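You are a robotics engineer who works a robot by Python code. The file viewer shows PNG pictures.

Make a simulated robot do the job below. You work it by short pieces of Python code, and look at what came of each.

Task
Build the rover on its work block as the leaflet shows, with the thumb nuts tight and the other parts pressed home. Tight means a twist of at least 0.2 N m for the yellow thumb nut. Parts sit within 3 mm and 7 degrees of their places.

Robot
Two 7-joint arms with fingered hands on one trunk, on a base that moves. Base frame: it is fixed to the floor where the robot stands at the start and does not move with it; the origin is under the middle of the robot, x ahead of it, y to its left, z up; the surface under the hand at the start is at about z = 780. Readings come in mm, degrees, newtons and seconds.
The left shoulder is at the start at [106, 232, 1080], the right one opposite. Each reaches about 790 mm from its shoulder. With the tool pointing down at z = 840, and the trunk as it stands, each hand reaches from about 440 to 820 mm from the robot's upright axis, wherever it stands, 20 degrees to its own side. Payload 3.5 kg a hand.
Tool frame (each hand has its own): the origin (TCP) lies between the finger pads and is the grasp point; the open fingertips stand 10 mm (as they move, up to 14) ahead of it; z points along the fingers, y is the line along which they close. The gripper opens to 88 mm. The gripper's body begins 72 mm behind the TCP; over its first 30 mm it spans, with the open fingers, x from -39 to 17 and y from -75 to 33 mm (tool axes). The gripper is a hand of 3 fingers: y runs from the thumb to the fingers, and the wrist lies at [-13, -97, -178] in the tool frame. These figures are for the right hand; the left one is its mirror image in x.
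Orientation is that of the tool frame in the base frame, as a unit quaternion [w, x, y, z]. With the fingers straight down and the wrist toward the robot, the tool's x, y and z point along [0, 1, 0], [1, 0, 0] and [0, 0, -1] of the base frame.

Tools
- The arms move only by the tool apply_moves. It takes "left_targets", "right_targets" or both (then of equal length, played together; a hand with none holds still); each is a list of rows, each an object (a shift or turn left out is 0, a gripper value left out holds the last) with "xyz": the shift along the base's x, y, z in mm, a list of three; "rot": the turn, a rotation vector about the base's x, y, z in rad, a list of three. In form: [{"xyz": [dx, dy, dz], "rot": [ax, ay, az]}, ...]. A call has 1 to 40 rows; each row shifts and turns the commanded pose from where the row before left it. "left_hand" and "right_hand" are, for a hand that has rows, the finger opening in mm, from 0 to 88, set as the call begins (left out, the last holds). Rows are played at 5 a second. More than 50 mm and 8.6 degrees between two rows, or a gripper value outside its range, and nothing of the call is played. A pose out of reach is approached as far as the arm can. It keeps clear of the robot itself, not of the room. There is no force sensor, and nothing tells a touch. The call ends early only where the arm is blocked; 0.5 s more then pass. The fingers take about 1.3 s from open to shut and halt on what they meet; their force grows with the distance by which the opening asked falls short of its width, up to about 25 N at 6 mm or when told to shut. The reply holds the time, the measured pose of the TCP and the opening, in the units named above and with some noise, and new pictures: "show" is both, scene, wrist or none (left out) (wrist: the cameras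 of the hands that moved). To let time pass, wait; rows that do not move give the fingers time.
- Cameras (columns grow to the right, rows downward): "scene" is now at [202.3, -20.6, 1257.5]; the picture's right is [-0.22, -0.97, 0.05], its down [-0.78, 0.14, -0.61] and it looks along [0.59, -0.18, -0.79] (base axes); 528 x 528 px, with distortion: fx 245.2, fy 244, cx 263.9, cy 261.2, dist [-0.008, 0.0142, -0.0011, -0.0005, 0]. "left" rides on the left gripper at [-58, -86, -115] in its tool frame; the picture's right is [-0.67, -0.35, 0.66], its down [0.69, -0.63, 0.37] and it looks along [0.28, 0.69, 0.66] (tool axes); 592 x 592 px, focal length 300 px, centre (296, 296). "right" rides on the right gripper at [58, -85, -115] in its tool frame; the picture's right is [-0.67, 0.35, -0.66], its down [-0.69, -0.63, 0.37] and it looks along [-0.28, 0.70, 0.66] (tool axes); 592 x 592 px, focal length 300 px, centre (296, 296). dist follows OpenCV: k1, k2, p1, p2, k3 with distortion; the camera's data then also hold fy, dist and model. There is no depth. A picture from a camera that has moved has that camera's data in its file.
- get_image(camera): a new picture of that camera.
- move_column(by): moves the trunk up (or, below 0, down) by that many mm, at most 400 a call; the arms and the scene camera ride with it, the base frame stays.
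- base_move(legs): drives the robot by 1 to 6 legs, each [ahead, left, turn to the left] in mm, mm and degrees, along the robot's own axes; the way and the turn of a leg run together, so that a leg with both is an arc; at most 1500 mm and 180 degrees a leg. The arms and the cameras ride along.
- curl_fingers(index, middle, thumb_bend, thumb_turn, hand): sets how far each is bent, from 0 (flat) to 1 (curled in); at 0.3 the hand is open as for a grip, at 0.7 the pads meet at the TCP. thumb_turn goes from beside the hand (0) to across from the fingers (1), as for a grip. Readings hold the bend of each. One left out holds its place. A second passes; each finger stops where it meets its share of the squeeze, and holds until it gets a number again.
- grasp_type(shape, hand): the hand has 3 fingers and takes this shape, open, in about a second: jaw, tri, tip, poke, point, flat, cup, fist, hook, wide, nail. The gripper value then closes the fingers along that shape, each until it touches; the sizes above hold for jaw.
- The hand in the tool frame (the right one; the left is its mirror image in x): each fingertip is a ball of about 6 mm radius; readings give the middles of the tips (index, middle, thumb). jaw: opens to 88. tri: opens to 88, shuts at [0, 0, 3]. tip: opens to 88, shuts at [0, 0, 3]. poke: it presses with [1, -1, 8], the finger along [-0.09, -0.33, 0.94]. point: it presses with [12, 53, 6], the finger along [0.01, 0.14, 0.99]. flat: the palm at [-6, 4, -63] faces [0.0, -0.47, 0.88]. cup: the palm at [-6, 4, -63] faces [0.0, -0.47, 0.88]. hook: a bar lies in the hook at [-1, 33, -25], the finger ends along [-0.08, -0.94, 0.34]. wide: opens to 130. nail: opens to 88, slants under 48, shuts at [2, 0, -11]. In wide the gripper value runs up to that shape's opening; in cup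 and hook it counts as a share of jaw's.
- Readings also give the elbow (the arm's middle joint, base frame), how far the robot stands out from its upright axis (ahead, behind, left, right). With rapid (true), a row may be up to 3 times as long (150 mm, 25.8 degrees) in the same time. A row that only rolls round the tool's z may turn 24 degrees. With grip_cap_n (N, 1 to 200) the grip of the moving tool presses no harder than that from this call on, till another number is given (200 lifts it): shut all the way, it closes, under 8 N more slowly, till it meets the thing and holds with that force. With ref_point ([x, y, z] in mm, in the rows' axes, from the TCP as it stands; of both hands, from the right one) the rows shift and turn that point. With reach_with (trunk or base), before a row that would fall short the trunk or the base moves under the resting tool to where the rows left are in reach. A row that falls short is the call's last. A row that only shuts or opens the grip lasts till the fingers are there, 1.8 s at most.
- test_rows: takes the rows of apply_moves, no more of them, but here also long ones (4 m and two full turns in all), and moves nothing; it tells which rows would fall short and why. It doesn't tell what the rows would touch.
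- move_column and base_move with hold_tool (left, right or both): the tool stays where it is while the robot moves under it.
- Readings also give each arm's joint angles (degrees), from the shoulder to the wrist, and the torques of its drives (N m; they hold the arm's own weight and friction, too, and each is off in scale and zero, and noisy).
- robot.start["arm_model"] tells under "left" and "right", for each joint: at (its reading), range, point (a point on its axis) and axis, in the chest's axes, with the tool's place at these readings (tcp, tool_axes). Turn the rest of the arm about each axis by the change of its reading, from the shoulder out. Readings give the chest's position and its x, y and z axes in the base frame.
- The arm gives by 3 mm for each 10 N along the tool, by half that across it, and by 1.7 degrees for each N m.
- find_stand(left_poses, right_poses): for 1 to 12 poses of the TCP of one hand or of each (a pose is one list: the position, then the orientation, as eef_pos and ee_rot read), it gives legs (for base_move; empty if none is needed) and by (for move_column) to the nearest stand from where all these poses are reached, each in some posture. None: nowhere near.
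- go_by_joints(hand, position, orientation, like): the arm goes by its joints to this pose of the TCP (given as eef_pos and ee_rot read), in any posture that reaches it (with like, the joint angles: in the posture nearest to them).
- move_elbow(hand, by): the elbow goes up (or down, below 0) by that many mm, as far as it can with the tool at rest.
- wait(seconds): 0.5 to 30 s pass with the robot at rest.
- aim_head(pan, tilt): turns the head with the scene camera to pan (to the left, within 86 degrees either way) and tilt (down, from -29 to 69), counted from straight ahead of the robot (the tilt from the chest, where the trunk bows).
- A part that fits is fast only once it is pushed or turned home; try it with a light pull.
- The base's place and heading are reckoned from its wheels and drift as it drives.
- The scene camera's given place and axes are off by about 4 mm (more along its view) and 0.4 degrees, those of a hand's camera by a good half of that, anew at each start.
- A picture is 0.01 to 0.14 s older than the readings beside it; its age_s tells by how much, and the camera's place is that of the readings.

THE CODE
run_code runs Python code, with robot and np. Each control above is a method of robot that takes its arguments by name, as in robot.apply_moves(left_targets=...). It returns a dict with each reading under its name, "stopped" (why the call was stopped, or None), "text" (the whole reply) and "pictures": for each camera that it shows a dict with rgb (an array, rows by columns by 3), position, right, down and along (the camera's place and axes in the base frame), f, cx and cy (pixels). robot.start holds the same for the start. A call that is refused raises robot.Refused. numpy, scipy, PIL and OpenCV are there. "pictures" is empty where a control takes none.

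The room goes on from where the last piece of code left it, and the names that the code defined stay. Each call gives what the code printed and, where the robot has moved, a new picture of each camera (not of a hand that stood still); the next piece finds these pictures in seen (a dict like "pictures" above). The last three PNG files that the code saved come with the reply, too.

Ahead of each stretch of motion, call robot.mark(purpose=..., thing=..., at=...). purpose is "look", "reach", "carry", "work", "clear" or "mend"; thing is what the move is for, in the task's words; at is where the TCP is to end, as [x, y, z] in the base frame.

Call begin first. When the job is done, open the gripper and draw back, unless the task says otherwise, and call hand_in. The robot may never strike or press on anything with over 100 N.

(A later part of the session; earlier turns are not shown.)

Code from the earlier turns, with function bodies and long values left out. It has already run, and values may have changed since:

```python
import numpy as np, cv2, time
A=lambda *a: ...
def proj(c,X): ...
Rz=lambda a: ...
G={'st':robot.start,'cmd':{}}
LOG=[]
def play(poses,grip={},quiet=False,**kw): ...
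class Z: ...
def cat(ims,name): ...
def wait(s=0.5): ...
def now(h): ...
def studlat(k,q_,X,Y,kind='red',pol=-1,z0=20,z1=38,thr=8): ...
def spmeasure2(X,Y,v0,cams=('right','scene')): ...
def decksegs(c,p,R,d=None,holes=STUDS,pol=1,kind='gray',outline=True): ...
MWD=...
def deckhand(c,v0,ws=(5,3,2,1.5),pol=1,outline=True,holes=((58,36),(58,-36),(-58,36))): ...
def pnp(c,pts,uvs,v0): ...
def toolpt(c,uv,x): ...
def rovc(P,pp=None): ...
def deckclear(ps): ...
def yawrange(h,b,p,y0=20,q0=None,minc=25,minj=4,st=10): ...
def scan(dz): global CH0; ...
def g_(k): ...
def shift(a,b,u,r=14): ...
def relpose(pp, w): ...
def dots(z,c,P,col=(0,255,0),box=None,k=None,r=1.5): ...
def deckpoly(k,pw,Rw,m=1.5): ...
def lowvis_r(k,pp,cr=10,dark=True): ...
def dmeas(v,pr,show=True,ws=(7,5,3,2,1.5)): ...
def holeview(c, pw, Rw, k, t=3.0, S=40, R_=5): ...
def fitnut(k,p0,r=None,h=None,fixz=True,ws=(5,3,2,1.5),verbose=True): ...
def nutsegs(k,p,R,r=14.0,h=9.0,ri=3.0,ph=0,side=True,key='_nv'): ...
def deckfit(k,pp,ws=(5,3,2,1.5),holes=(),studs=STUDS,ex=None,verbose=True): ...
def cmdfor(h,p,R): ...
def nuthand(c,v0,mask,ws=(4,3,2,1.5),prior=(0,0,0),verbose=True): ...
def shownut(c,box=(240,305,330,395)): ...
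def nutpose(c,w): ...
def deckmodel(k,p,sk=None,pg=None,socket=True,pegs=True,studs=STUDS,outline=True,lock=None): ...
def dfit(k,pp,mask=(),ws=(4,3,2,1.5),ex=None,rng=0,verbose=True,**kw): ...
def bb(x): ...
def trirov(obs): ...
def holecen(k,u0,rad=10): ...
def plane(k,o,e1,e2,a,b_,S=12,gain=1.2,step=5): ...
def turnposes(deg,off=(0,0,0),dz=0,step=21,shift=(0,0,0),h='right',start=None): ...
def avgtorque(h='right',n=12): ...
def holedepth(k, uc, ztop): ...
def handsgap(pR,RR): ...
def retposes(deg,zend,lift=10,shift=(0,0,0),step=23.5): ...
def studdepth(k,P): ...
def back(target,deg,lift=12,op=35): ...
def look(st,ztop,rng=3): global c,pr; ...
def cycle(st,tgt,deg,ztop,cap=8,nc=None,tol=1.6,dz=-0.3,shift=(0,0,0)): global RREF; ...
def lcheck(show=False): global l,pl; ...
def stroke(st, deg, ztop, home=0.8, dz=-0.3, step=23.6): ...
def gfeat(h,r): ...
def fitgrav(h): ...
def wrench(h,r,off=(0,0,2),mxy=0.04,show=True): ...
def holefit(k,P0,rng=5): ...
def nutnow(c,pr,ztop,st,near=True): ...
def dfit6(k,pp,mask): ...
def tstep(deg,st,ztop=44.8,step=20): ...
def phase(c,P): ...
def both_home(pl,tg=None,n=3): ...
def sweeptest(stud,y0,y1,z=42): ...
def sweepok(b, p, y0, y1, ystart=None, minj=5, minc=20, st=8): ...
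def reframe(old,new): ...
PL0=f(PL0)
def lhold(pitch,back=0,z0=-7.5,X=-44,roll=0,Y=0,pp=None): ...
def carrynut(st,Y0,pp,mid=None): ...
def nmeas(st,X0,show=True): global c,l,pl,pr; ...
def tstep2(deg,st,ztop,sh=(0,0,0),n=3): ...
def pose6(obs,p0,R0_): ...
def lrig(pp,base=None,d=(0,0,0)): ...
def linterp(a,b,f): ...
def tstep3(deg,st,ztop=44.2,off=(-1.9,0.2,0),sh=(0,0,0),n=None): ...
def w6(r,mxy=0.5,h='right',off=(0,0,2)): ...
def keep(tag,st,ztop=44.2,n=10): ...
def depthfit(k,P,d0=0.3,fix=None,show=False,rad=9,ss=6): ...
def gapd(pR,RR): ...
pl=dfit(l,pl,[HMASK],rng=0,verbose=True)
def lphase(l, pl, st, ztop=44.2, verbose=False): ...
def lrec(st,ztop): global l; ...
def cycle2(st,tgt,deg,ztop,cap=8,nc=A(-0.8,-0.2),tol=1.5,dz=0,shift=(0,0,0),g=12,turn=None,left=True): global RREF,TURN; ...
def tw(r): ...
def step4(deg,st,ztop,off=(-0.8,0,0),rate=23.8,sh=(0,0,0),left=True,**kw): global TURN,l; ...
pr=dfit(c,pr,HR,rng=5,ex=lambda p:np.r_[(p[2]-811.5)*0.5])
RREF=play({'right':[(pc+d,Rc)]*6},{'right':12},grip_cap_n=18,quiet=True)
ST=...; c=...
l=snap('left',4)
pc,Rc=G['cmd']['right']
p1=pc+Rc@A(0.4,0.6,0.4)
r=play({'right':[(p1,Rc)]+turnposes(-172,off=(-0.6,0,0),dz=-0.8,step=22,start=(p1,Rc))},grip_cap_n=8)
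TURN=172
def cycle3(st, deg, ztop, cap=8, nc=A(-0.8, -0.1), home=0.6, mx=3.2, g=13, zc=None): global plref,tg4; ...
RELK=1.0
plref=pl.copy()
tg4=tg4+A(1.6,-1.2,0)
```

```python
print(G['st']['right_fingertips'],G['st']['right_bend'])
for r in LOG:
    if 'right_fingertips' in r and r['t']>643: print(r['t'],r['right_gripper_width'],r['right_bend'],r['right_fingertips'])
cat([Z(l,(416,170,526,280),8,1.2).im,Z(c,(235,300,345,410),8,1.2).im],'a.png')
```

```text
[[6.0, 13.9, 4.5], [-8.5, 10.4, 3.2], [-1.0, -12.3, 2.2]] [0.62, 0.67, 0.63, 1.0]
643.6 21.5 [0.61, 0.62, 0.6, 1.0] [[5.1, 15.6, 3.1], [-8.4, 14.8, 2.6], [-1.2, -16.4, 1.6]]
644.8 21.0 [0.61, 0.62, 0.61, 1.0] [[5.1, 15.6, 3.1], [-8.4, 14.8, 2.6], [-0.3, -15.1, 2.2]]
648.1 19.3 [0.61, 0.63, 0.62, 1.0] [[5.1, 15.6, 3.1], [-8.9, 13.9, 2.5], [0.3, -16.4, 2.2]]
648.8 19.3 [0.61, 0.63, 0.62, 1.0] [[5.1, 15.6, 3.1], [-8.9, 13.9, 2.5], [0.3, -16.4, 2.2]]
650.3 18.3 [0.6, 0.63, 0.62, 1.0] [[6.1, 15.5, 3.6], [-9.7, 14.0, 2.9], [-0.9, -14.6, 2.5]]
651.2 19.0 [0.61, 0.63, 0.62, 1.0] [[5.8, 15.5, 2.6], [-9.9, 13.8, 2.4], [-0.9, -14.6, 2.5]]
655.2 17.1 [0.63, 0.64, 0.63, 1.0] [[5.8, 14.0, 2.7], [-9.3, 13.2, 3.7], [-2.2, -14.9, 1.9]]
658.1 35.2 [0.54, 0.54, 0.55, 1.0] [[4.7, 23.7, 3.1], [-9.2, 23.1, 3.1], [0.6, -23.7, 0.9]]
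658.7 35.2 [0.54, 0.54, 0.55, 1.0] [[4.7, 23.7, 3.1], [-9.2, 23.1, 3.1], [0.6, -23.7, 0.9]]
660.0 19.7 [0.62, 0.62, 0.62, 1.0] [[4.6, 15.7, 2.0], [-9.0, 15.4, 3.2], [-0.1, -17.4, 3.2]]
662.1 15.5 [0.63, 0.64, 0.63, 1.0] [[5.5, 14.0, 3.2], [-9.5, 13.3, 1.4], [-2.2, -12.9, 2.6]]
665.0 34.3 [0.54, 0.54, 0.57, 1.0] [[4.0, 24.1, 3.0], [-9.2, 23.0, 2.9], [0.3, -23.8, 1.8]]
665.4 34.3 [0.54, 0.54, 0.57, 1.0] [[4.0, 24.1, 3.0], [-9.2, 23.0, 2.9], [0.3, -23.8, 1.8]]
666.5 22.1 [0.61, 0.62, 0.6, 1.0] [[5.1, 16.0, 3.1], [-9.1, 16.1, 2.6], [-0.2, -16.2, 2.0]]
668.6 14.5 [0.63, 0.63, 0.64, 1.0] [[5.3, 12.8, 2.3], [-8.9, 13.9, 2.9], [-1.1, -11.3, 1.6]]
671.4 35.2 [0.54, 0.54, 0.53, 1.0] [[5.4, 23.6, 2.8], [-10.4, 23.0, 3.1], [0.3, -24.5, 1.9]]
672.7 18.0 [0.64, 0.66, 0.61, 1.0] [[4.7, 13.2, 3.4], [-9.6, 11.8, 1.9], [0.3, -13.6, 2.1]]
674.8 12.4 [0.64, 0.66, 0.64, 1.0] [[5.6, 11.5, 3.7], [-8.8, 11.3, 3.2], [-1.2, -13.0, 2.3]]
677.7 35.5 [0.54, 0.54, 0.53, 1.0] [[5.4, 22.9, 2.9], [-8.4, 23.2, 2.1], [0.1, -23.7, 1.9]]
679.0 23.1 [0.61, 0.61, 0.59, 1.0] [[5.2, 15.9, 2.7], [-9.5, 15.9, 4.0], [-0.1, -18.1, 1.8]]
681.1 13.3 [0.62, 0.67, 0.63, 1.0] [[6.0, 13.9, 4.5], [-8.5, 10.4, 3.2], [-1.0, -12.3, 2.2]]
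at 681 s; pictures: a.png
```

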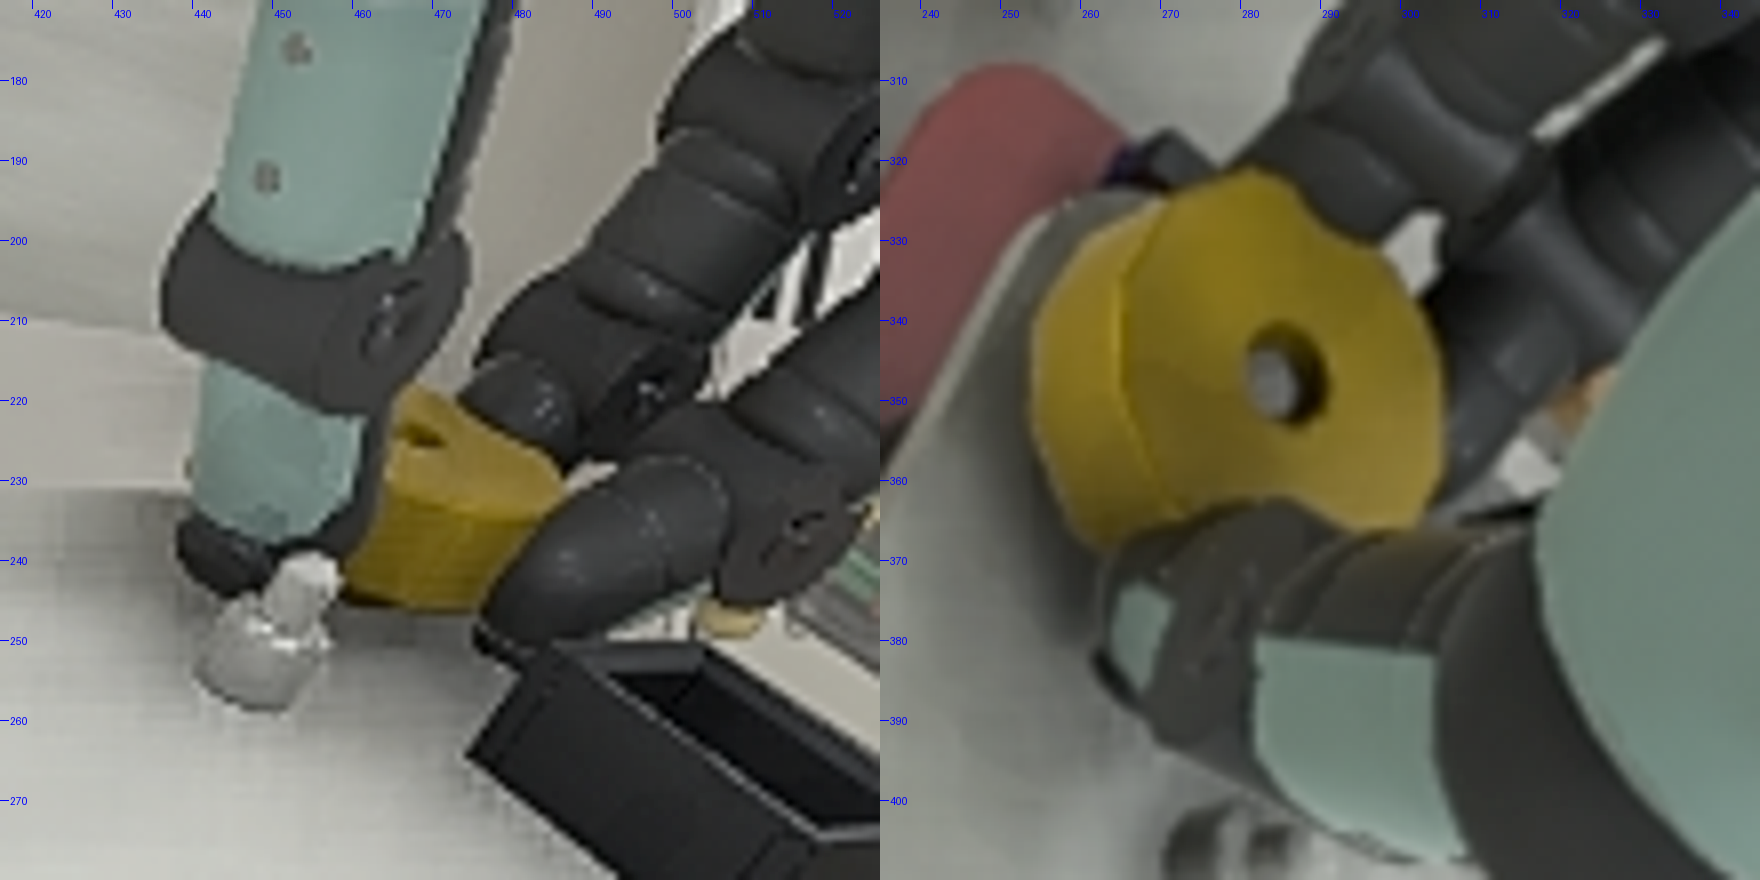

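```python
def cycle4(st,deg,ztop,cap=8,nc=A(-0.8,-0.1),g=17,mx=4.5,turn=None):
    global tg4,plref,RREF,TURN,pr
    tg=tg4+(rovc((*st,0),pl)-rovc((*st,0),plref))*A(1,1,0);plref=pl.copy()
    back(tg,deg);pr=pl+A(-1.5,-3.5,2.3,0.5);o,dep=look(st,ztop,rng=5)
    if np.linalg.norm(o[:2]-nc)>1.8:
        pc,Rc=G['cmd']['right'];d=Rc@A(*(o[:2]-nc),0);play({'right':[(pc+d,Rc)]});tg=tg+d;o,dep=look(st,ztop)
    tg4=tg;RREF=play({'right':[G['cmd']['right']]},{'right':g},grip_cap_n=cap,quiet=True)
    d=(rovc((*st,0),PL0)-rovc((*st,0),pl))*A(1,1,0);d=Rz(PL0[3])@A(0,max(-mx,(Rz(-PL0[3])@d)[1]),0)
    a=turnposes(-deg/2,off=(*nc,0),step=23);p_,R_=a[-1];m=[(p_+d*0.5,Rz(-6)@R_),(p_+d,Rz(-12)@R_)]
    b_=turnposes(-(deg/2-12),off=(*nc,0),step=23,start=m[-1])
    r=play({'right':a+m+b_});TURN+=deg;print(tw(r));pr=pl+A(-1.5,-3.5,2.3,0.5);o,dep=look(st,ztop-deg/360,rng=2);lcheck();return dep
dep=cycle4(ST,172,45.5)
```

```text
t=684.0 right p=[531.4 136.2 854. ] ypr=[72.5  0.  -0.1] err=[-0.3  2.3 -0.3] rerr=[-0.2  0.2  0.3] w=35.0 q=[99, 43, -132, 73, -6, 43, 64] stop=None
  pr [500.1 194.4 811.7 -94.8] nut in tool [-0.6 -0.8 -3.2] depth (np.float64(1.67), 85) tq [0.44, 0.13, 0.02]
t=687.8 right p=[530.5 135.7 853.8] ypr=[-99.8  -0.3  -0.1] err=[ 1.9  1.5 -0.5] rerr=[ 0.6 -0.1 -0. ] w=17.6 q=[110, 18, -136, 73, 132, -82, 173] stop=None
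(np.float64(-0.02), array([-1.1,  0.8, -2.5]))
  pr [500.5 199.2 812.3 -95.9] nut in tool [-1.2  3.1 -3.5] depth (np.float64(1.04), 116) tq [-0.33, -0.76, -0.04]
  pl [500.7 198.6 809.5 -96.5] off [2.4 2.3 0.5] left tips [[-45.8, 53.4, -4.7], [-53.9, 47.3, -18.5], [-48.1, -54.6, -0.7]] err [-0.5  3.3  3.9]
at 688 s; pictures: scene, right
```

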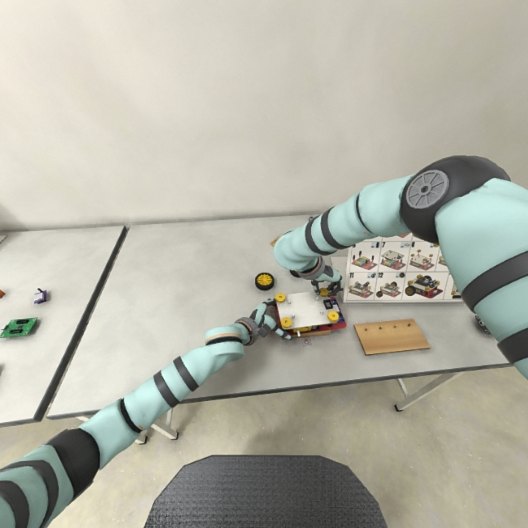

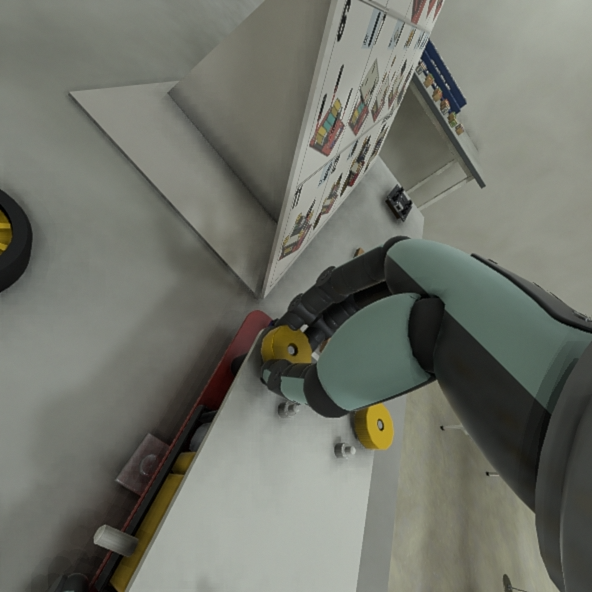

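```python
dep=cycle4(ST,172,45.0)
dep=cycle4(ST,172,44.5,mx=3.5,cap=10,g=16);print(TURN,tg4)
```

```text
t=690.7 right p=[528.8 136.4 854.6] ypr=[72.3  0.2  0.2] err=[0.9 1.9 0.3] rerr=[0.  0.4 0. ] w=34.9 q=[100, 44, -132, 75, -6, 42, 65] stop=None
  pr [500.2 194.9 811.8 -95.8] nut in tool [-2.1 -0.5 -2.2] depth (np.float64(1.18), 104) tq [0.43, 0.1, 0.02]
t=694.6 right p=[526.7 136.2 853.8] ypr=[-99.8   0.3  -0.1] err=[ 1.9  1.4 -0.5] rerr=[ 0.  -0.1 -0. ] w=17.8 q=[109, 16, -137, 73, 132, -81, 173] stop=None
(np.float64(-0.02), array([ 0.9, -1.5,  0.2]))
  pr [500.2 193.7 811.5 -95.4] nut in tool [ 3.1  1.8 -2.3] depth (np.float64(0.81), 92) tq [-0.31, -0.08, -0.05]
  pl [500.5 198.  809.1 -96. ] off [3.  2.2 0.1] left tips [[-44.8, 52.8, -4.1], [-53.2, 47.2, -18.3], [-48.6, -55.3, -1.1]] err [-1.2  2.4  3.7]
t=697.6 right p=[529.3 134.1 853.9] ypr=[72.5 -0.1 -0. ] err=[ 1.1 -0.1 -0.4] rerr=[-0.3  0.2  0.3] w=35.9 q=[98, 43, -130, 73, -8, 42, 66] stop=None
  pr [499.5 193.4 811.3 -95.5] nut in tool [-0.9  0.3 -1.9] depth (np.float64(0.76), 105) tq [0.45, 0.09, 0.01]
t=701.2 right p=[527.2 134.  853.5] ypr=[-99.8   0.2  -0.2] err=[ 1.1 -0.3 -0.9] rerr=[ 0.1  0.  -0. ] w=14.8 q=[109, 17, -137, 73, 132, -81, 173] stop=None
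(np.float64(-0.03), array([-3.6, -0.6, -1.4]))
  pr [497.6 195.4 811.4 -95.8] nut in tool [-1.7  2.1 -1.9] depth (np.float64(0.52), 130) tq [0.35, -0.46, -0.14]
  pl [500.1 198.  809.8 -97.6] off [3.1 1.8 0.8] left tips [[-46.2, 53.3, -3.8], [-54.5, 47.6, -18.0], [-47.7, -54.9, -0.8]] err [0.2 2.4 4.6]
1376 [528.2  134.18 854.33]
at 701 s; pictures: scene, right
```

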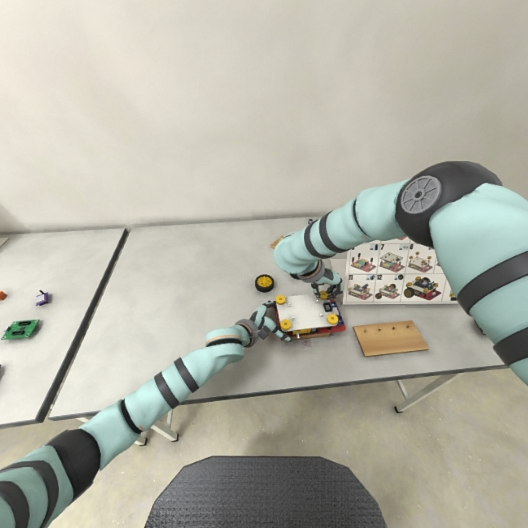

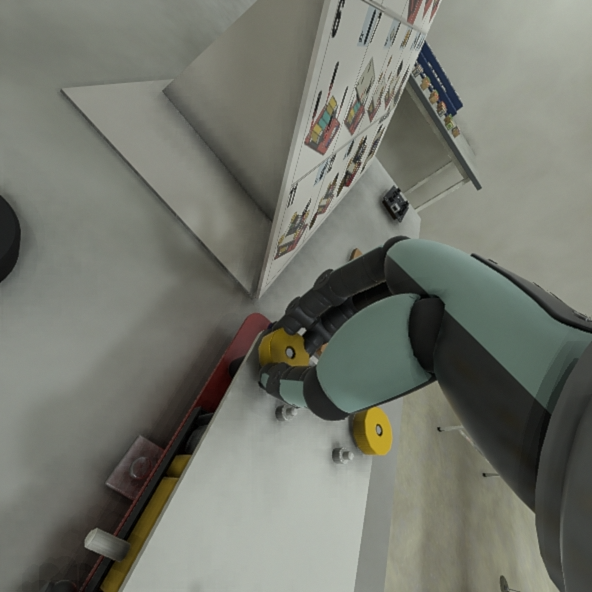

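```python
tg4=tg4+(rovc((*ST,0),pl)-rovc((*ST,0),plref))*A(1,1,0);plref=pl.copy();tg4[2]=853.9
back(tg4,172);pr=pl+A(-1.5,-3.5,2.3,0.5);o,dep=look(ST,44.4,rng=5);print(tw(G['st']))
P=nutnow(c,pr,44.4,ST)[0];v=nuthand(c,A(*o,0,0,0),MWD,prior=(0.02,1.0,0));print(v[:3]-A(0.5,-0.7,-1.0),phase(c,P));depthfit(c,P,d0=0.5,fix=(2.13,3.26),rad=8)
```

```text
t=704.0 right p=[525.1 133.9 853.6] ypr=[72.8 -0.2 -0.2] err=[-0.9  0.5 -0.3] rerr=[-0.4  0.1  0.5] w=35.6 q=[100, 44, -132, 75, -6, 42, 64] stop=None
  pr [497.1 193.9 811.3 -96.7] nut in tool [-1.2  0.3 -2.1] depth (np.float64(0.32), 121) tq [0.44, 0.12, -0.01]
(np.float64(0.06), array([-0.1, -2.3, -1.9]))
nut in hand [-0.78 -0.1  -2.71 -0.25 -0.02 28.47] score 0.44 n 57
[-1.28  0.6  -1.71] (28.0, np.float64(0.07), np.float64(0.19))
depth 0.546 rt 2.13 rh 3.26 blur 0.49 sharp 0.15 xy [0.14 0.02] rms 3.9 tan 0.93
at 704 s; pictures: scene, right
```

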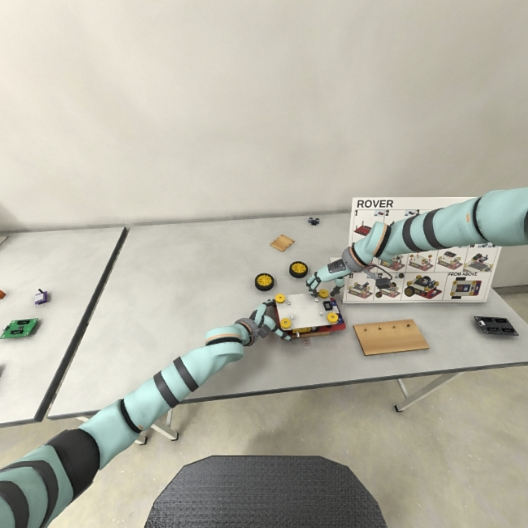

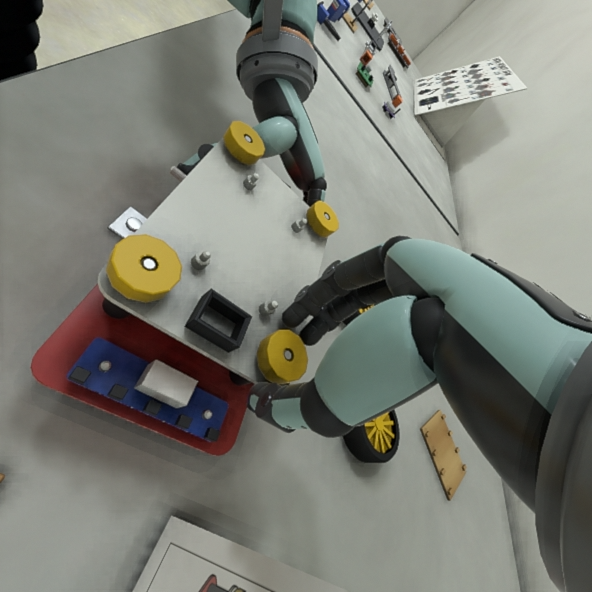

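```python
RREF=play({'right':[G['cmd']['right']]*5},{'right':12},grip_cap_n=18,quiet=True)
o,dep=look(ST,44.4);P=nutnow(c,pr,44.4,ST)[0];print(tw(RREF),RREF['right_gripper_width'],RREF['right_fingertips'],phase(c,P),proj(c,P))
step4(32,ST,44.3,off=(-1.2,0.3,0),rate=8,left=False)
```

```text
pr [497.5 194.1 811.1 -96.7] nut in tool [-0.9  0.6 -1.6] depth (np.float64(0.38), 106) tq [0.31, 0.36, -0.01]
(np.float64(0.02), array([ 1.1, -2.4, -2.1])) 18.4 [[5.5, 15.2, 2.6], [-8.2, 12.6, 2.3], [0.2, -16.2, 1.1]] (29.0, np.float64(0.09), np.float64(0.18)) [287.74 354.07]
TURN 1408 yaw 40 twist 0.03 [-0.1 -1.8 -2.8] w 17.1 thumb [-1.2, -15.4, 2.2]
  pr [498.4 195.7 811.5 -96.5] nut in tool [-1.6  0.6 -1.5] depth (np.float64(0.22), 117) tq [0.13, 0.19, 0.02]
  right phase (4.0, np.float64(0.09), np.float64(0.19)) depth 0.395 rt 2.13 rh 3.26 blur 0.67 sharp 0.83 xy [ 0.15 -0.22] rms 3.5 tan 0.93
at 708 s; pictures: scene, right
```

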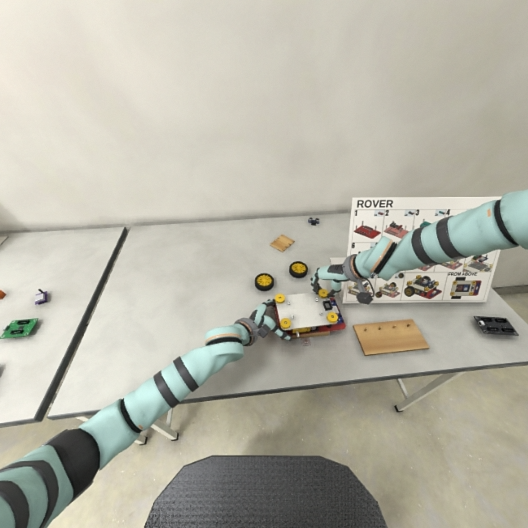

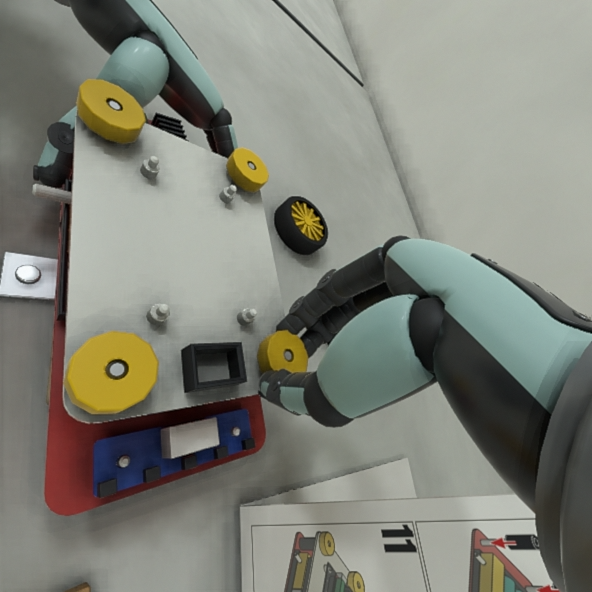

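```python
def rest(t=0.8):
    wait(t);r=G['st'];print('  rest',r['t'],r['right_gripper_width'],r['right_fingertips'],tw(r));return tw(r)
for i in range(2):
    step4(20,ST,44.2,off=(-1.4,0.4,0),rate=7,left=False);t_,F=rest()
    if abs(F[0])>6: break
lcheck()
```

```text
TURN 1428 yaw 20 twist 0.01 [ 0.4 -1.1 -2. ] w 17.1 thumb [-1.2, -15.4, 2.2]
  pr [497.6 194.4 810.5 -96.5] nut in tool [-1.5  0.6 -1.4] depth (np.float64(0.11), 109) tq [-0.14, 0.31, 0.04]
  right phase (1.0, np.float64(0.09), np.float64(0.2)) depth 0.256 rt 2.13 rh 3.26 blur 0.71 sharp 0.71 xy [ 0.11 -0.15] rms 4.1 tan 0.92
  rest 709.4 17.1 [[3.9, 14.0, 2.8], [-10.2, 12.8, 2.5], [-1.2, -15.4, 2.2]] (np.float64(0.04), array([ 0.1, -2.1, -2.6]))
TURN 1448 yaw 0 twist 0.06 [1.3 0.6 0.3] w 17.2 thumb [-1.2, -15.4, 2.2]
  pr [498.6 195.4 811.3 -96.2] nut in tool [-1.5  0.8 -1.2] depth (np.float64(0.0), 110) tq [-0.27, 0.19, 0.07]
  right phase (1.0, np.float64(0.11), np.float64(0.19)) depth 0.230 rt 2.13 rh 3.26 blur 0.68 sharp 0.53 xy [ 0.17 -0.16] rms 4.7 tan 0.93
  rest 711.2 17.3 [[3.8, 15.0, 3.4], [-10.2, 12.8, 2.5], [-1.2, -15.4, 2.2]] (np.float64(0.04), array([1.2, 0.2, 0.4]))
  pl [500.4 198.  807.9 -96.8] off [ 3.   2.1 -1.1] left tips [[-45.7, 52.9, -4.3], [-54.0, 47.2, -18.5], [-48.2, -55.2, -1.0]] err [-0.6  2.6  2.4]
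at 711 s; pictures: scene, right
```

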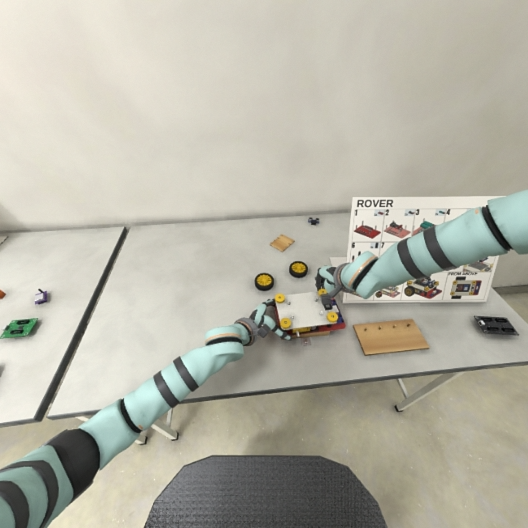

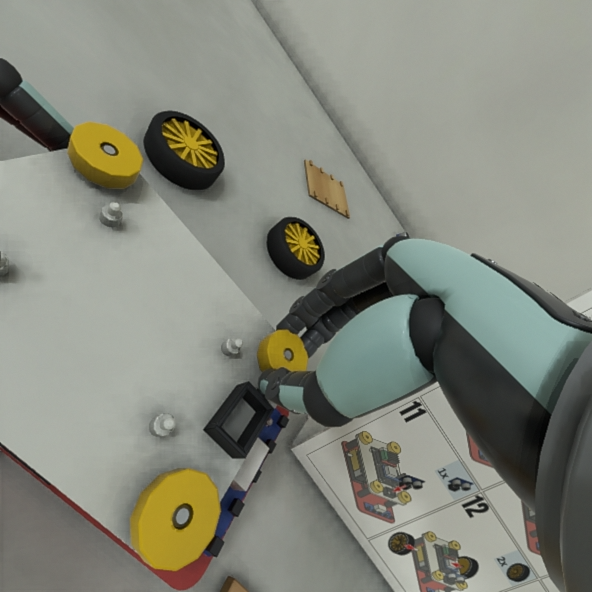

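```python
for i in range(2):
    step4(20,ST,44.2,off=(-1.4,0.4,0),rate=7,left=False);t_,F=rest()
    if abs(F[0])>6 or t_>0.3: break
lcheck()
```

```text
TURN 1468 yaw -20 twist 0.07 [1.9 2.7 2.1] w 17.3 thumb [-2.4, -15.2, 1.5]
  pr [498.7 194.1 810.7 -96. ] nut in tool [-1.7  0.8 -1.4] depth (np.float64(0.0), 127) tq [-0.49, 0.03, 0.08]
  right phase (3.0, np.float64(0.11), np.float64(0.19)) depth 0.138 rt 2.13 rh 3.26 blur 0.67 sharp 0.57 xy [ 0.09 -0.11] rms 4.3 tan 0.93
  rest 712.9 17.2 [[3.8, 15.0, 3.4], [-8.5, 13.2, 3.5], [-0.8, -15.9, 2.4]] (np.float64(0.06), array([2.4, 2.4, 2.6]))
TURN 1488 yaw -40 twist 0.14 [3.3 2.7 2.9] w 17.0 thumb [-0.8, -15.9, 2.4]
  pr [498.8 196.2 810.4 -95.3] nut in tool [-1.1  0.3 -2.2] depth (np.float64(0.0), 152) tq [-0.68, 0.04, 0.15]
  right phase (6.0, np.float64(0.13), np.float64(0.2)) depth 0.330 rt 2.13 rh 3.26 blur 0.59 sharp 0.54 xy [-0.04 -0.25] rms 4.3 tan 0.94
  rest 714.6 16.7 [[4.8, 14.9, 2.3], [-8.5, 13.2, 3.5], [-0.8, -15.9, 2.4]] (np.float64(0.06), array([3.6, 2.1, 2.3]))
  pl [501.3 198.5 807.9 -96.2] off [ 2.4  2.9 -1.1] left tips [[-44.9, 52.8, -4.2], [-53.4, 47.2, -18.4], [-48.4, -55.3, -1.0]] err [-0.4  2.9  2.5]
at 715 s; pictures: scene, right
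```

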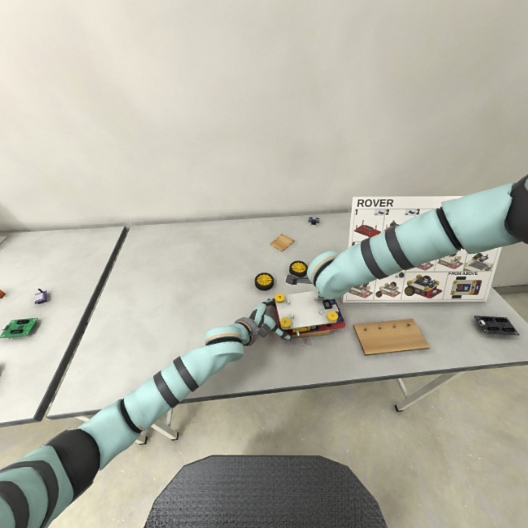

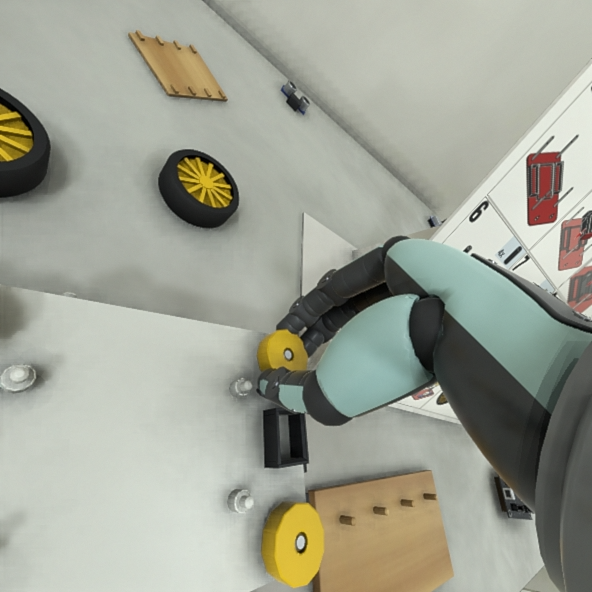

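```python
for i in range(3):
    step4(20,ST,44.2,off=(-1.2,0.3,0),rate=7,sh=(-0.3,0,0),left=False);t_,F=rest()
    if abs(F[0])>7 or t_>0.33: break
lcheck()
```

```text
TURN 1508 yaw -60 twist 0.17 [1.6 1.4 0.9] w 16.6 thumb [-0.6, -14.9, 2.0]
  pr [499.6 195.  810.9 -95.7] nut in tool [-1.2  0.7 -1.7] depth (np.float64(0.11), 168) tq [-0.49, -0.28, 0.14]
  right phase (7.0, np.float64(0.14), np.float64(0.21)) depth 0.279 rt 2.13 rh 3.26 blur 0.49 sharp 0.31 xy [ 0.08 -0.1 ] rms 5.5 tan 0.93
  rest 716.3 16.6 [[4.8, 14.9, 2.3], [-8.5, 13.2, 3.5], [-0.6, -14.9, 2.0]] (np.float64(0.14), array([1.9, 2.2, 1.1]))
TURN 1528 yaw -80 twist 0.22 [-0.1 -0.4 -0.1] w 16.6 thumb [-0.6, -14.9, 2.0]
  pr [500.2 196.  811.  -95.7] nut in tool [-1.1  0.5 -1.9] depth (np.float64(0.05), 184) tq [-0.07, -0.21, 0.13]
  right phase (9.0, np.float64(0.14), np.float64(0.21)) depth 0.249 rt 2.13 rh 3.26 blur 0.55 sharp 0.38 xy [ 0.23 -0.29] rms 5.2 tan 0.93
  rest 718.0 16.6 [[4.8, 14.9, 2.3], [-8.7, 14.5, 2.4], [-0.6, -14.9, 2.0]] (np.float64(0.18), array([-0.5, -0.9,  0.3]))
TURN 1548 yaw -100 twist 0.05 [ 1.8  0.7 -2. ] w 12.8 thumb [-2.1, -10.7, 0.8]
  pr [500.2 192.  811.2 -94.3] nut in tool [ 0.   0.9 -2. ] depth (np.float64(0.27), 112) tq [-0.74, -0.61, 0.08]
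  right phase (11.0, np.float64(0.12), np.float64(0.21)) depth 0.296 rt 2.13 rh 3.26 blur 0.82 sharp 1.35 xy [ 0.17 -0.13] rms 5.6 tan 0.92
  rest 719.9 14.3 [[4.5, 11.8, 4.6], [-8.8, 11.0, 2.7], [-1.4, -12.3, 2.3]] (np.float64(0.0), array([2.2, 0.1, 0.1]))
  pl [503.8 196.1 808.  -96.4] off [ 4.2  5.8 -1. ] left tips [[-47.9, 51.9, -3.5], [-55.7, 45.2, -17.6], [-50.1, -57.3, -0.3]] err [0.6 2.8 3.4]
at 720 s; pictures: scene, right
```

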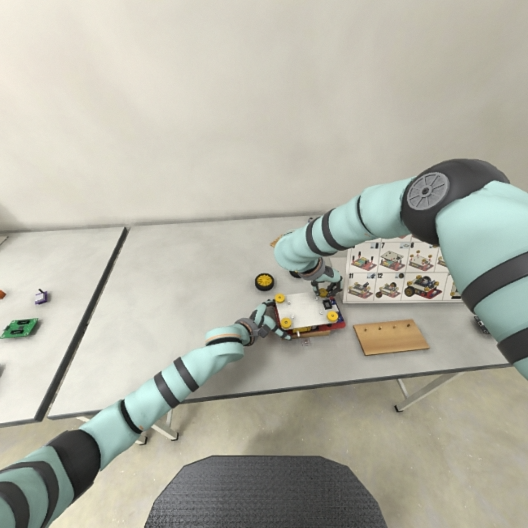

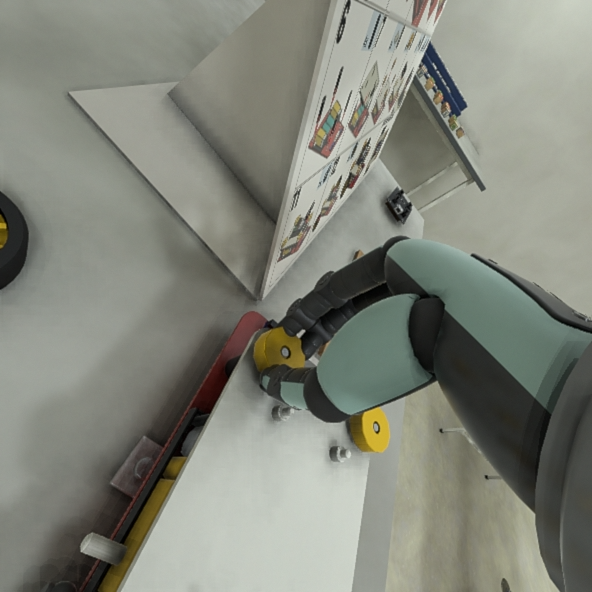

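```python
tg4=tg4+(rovc((*ST,0),pl)-rovc((*ST,0),plref))*A(1,1,0);plref=pl.copy();tg4[2]=853.8
back(tg4,172);pr=pl+A(-1.5,-3.5,2.3,0.5);o,dep=look(ST,44.2,rng=5);print(tw(G['st']))
P=nutnow(c,pr,44.2,ST)[0];v=nuthand(c,A(*o,0,0,0),MWD,prior=(0.02,1.0,0));print(v[:3]-A(0.5,-0.7,-1.0),phase(c,P));lcheck()
```

```text
t=722.8 right p=[532.2 132.3 853.7] ypr=[72.4  0.2  0.1] err=[ 1.   0.2 -0.1] rerr=[0.  0.2 0.1] w=33.7 q=[100, 43, -132, 73, -6, 43, 64] stop=None
  pr [500.1 193.1 811.1 -95.4] nut in tool [ 1.9  0.9 -1.6] depth (np.float64(0.16), 117) tq [0.45, 0.11, 0.01]
(np.float64(0.09), array([-0.1, -1.6, -0.6]))
nut in hand [ 1.92  0.72 -1.79 -0.21 -0.01 17.99] score 0.43 n 60
[ 1.42  1.42 -0.79] (19.0, np.float64(0.06), np.float64(0.19))
  pl [502.4 197.9 808.7 -95.9] off [ 2.8  4.1 -0.3] left tips [[-45.5, 53.8, -4.2], [-53.4, 47.2, -18.3], [-47.9, -56.0, 0.3]] err [0.6 2.5 3.4]
at 723 s; pictures: scene, right
```

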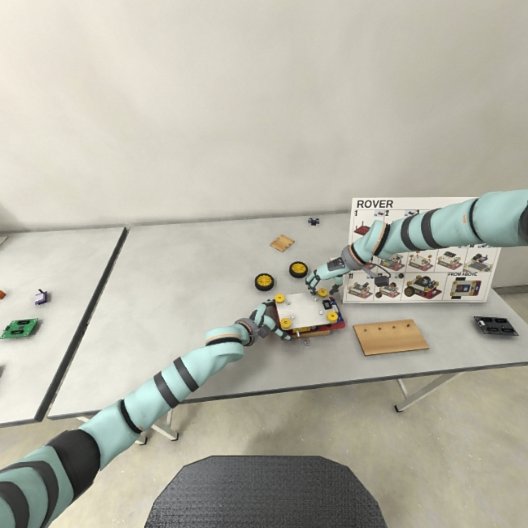

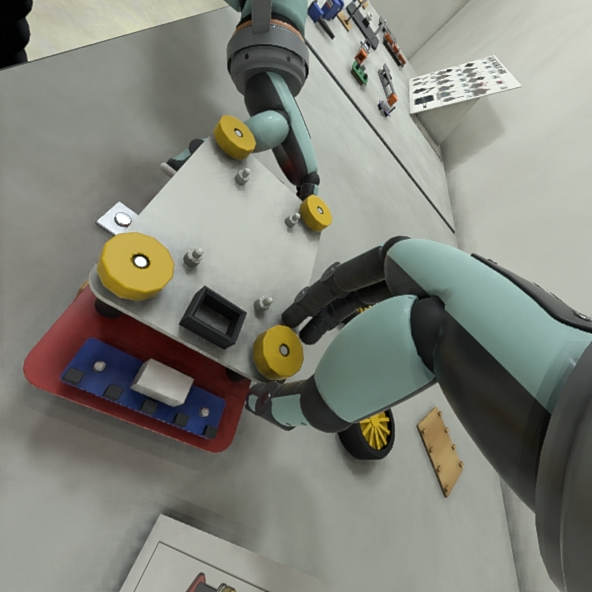

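```python
pc,Rc=G['cmd']['right'];d=Rc@A(2.7,0.6,0.6)
play({'right':[(pc+d,Rc)]},quiet=True);o,dep=look(ST,44.2);print(tw(G['st']))
if abs(o[0]+1.1)<1.2:
    RREF=play({'right':[G['cmd']['right']]*5},{'right':11.5},grip_cap_n=19,quiet=True)
    o,dep=look(ST,44.2);P=nutnow(c,pr,44.2,ST)[0];print(tw(RREF),RREF['right_gripper_width'],RREF['right_fingertips'],phase(c,P),proj(c,P))
    step4(16,ST,44.2,off=(-1.2,0.3,0),rate=8,left=False);rest(1);rest(1)
    o,dep=look(ST,44.2);print(phase(c,nutnow(c,pr,44.2,ST)[0]))
```

```text
pr [500.9 194.  811.7 -95.4] nut in tool [ 0.1 -0.  -2. ] depth (np.float64(0.11), 128) tq [0.08, 0.32, -0.08]
(np.float64(-0.05), array([ 1.5, -2.6,  0.4]))
  pr [501.1 192.8 811.5 -94.4] nut in tool [-3.5  1.  -3.2] depth (np.float64(-0.05), 86) tq [0.42, -0.46, -0.14]
(np.float64(-0.03), array([-3.6, -1.3, -0.7])) 15.1 [[4.8, 9.8, 2.2], [-9.7, 13.0, 2.0], [2.4, -10.5, 1.5]] (20.0, np.float64(0.14), np.float64(0.22)) [293.79 355.99]
TURN 1564 yaw 56 twist 0.03 [-2.6 -2.8 -0.9] w 13.9 thumb [0.7, -10.7, 2.0]
  pr [501.1 193.6 810.3 -93.8] nut in tool [-3.3  2.7 -2.3] depth (np.float64(0.83), 84) tq [0.1, -0.36, -0.06]
  right phase (0.0, np.float64(0.14), np.float64(0.21)) depth -0.753 rt 2.13 rh 3.26 blur 1.17 sharp 11.61 xy [-0.21 -1.31] rms 10.8 tan 0.97
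  rest 727.2 12.7 [[4.8, 11.8, 3.0], [-9.5, 12.9, 2.6], [0.7, -10.7, 2.0]] (np.float64(0.02), array([-4.2, -2.7,  1.8]))
  rest 728.2 13.7 [[4.9, 12.3, 3.6], [-9.2, 14.0, 4.7], [0.3, -13.2, 3.1]] (np.float64(-0.0), array([-2.5, -3.7,  2.2]))
  pr [500.9 193.3 810.5 -94.3] nut in tool [-3.4  0.7 -2. ] depth (np.float64(-0.05), 99) tq [-0.19, -0.53, -0.12]
(25.0, np.float64(0.13), np.float64(0.21))
at 728 s; pictures: scene, right
```

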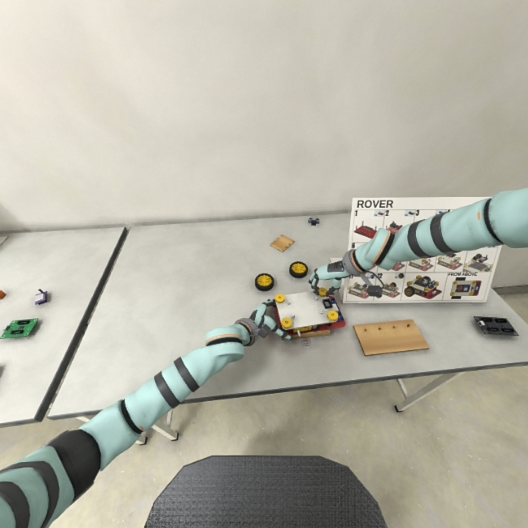

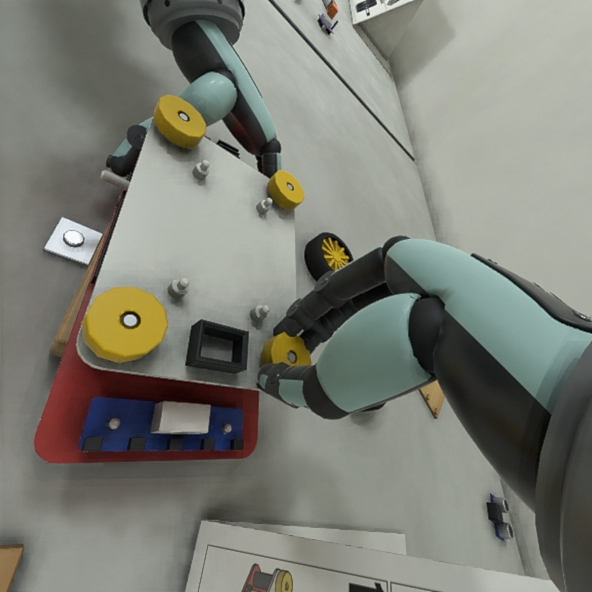

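```python
lcheck()
cat([Z(l,(406,170,516,280),8,1.2).im,Z(c,(235,300,345,410),8,1.2).im],'a.png')
```

```text
pl [503.6 196.3 809.  -94.8] off [4.1 5.6 0. ] left tips [[-45.0, 53.1, -3.3], [-53.8, 46.8, -18.2], [-50.5, -54.6, 0.3]] err [0.4 2.3 3.7]
at 728 s; pictures: a.png
```

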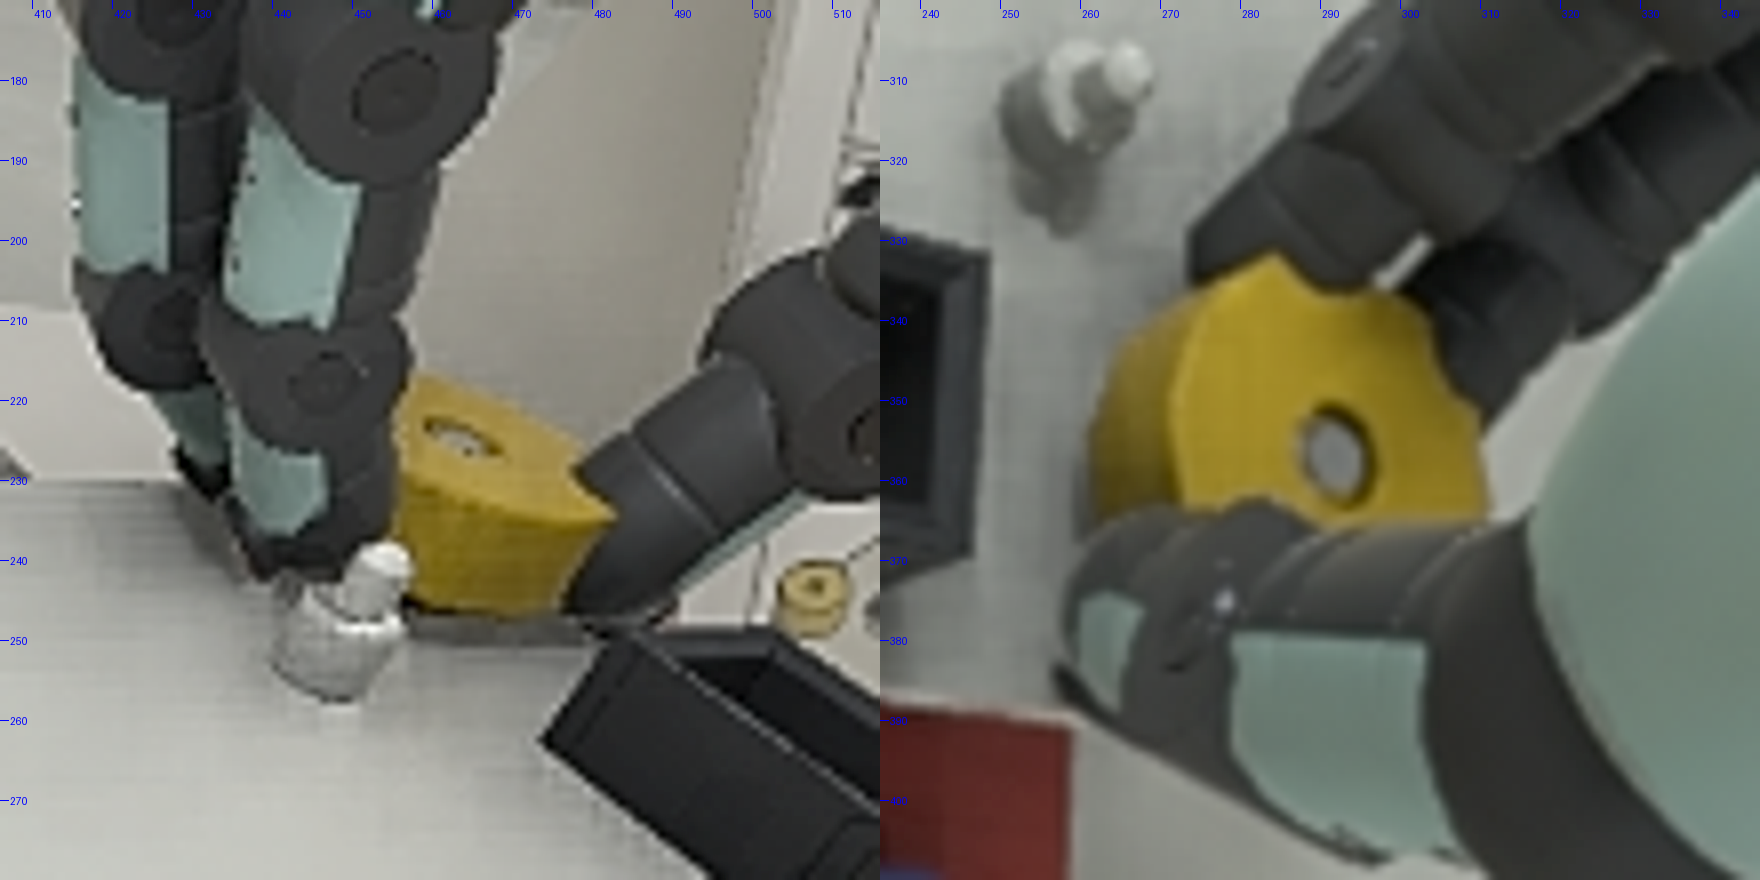

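```python
step4(14,ST,44.2,off=(-2.4,0.6,0),rate=7,sh=(-0.6,0.5,0),left=False);rest(1);rest(1)
o,dep=look(ST,44.2);print(phase(c,nutnow(c,pr,44.2,ST)[0]));lcheck()
cat([Z(l,(406,170,516,280),8,1.2).im,Z(c,(235,300,345,410),8,1.2).im],'a.png')
```

```text
TURN 1578 yaw 42 twist 0.06 [-5.4  0.3  7.6] w 11.7 thumb [-0.2, -13.0, 2.9]
  pr [500.8 193.7 811.3 -94.4] nut in tool [-3.5  0.4 -1.3] depth (np.float64(-0.05), 105) tq [-0.23, -1.14, -0.12]
  right phase (2.0, np.float64(0.13), np.float64(0.21)) depth 0.303 rt 2.13 rh 3.26 blur 0.92 sharp 5.05 xy [ 0.19 -0.04] rms 9.8 tan 0.94
  rest 730.1 11.6 [[6.1, 10.7, 2.8], [-10.5, 12.6, 4.5], [-0.3, -13.2, 2.9]] (np.float64(-0.02), array([-0.2, -2.9, -1. ]))
  rest 731.1 11.4 [[6.2, 13.0, 2.3], [-9.9, 11.2, 2.5], [1.2, -12.8, 3.5]] (np.float64(-0.05), array([-0.2, -2.3,  1.5]))
  pr [500.7 194.6 811.3 -94.3] nut in tool [-2.2  1.1 -1.6] depth (np.float64(-0.11), 99) tq [-0.05, 0.05, -0.09]
(0.0, np.float64(0.13), np.float64(0.23))
  pl [503.2 197.4 809.4 -94.8] off [3.1 5.  0.4] left tips [[-45.4, 53.6, -4.3], [-52.8, 47.2, -18.2], [-50.1, -55.0, -1.2]] err [0.3 2.4 4.1]
at 731 s; pictures: scene, right, a.png
```

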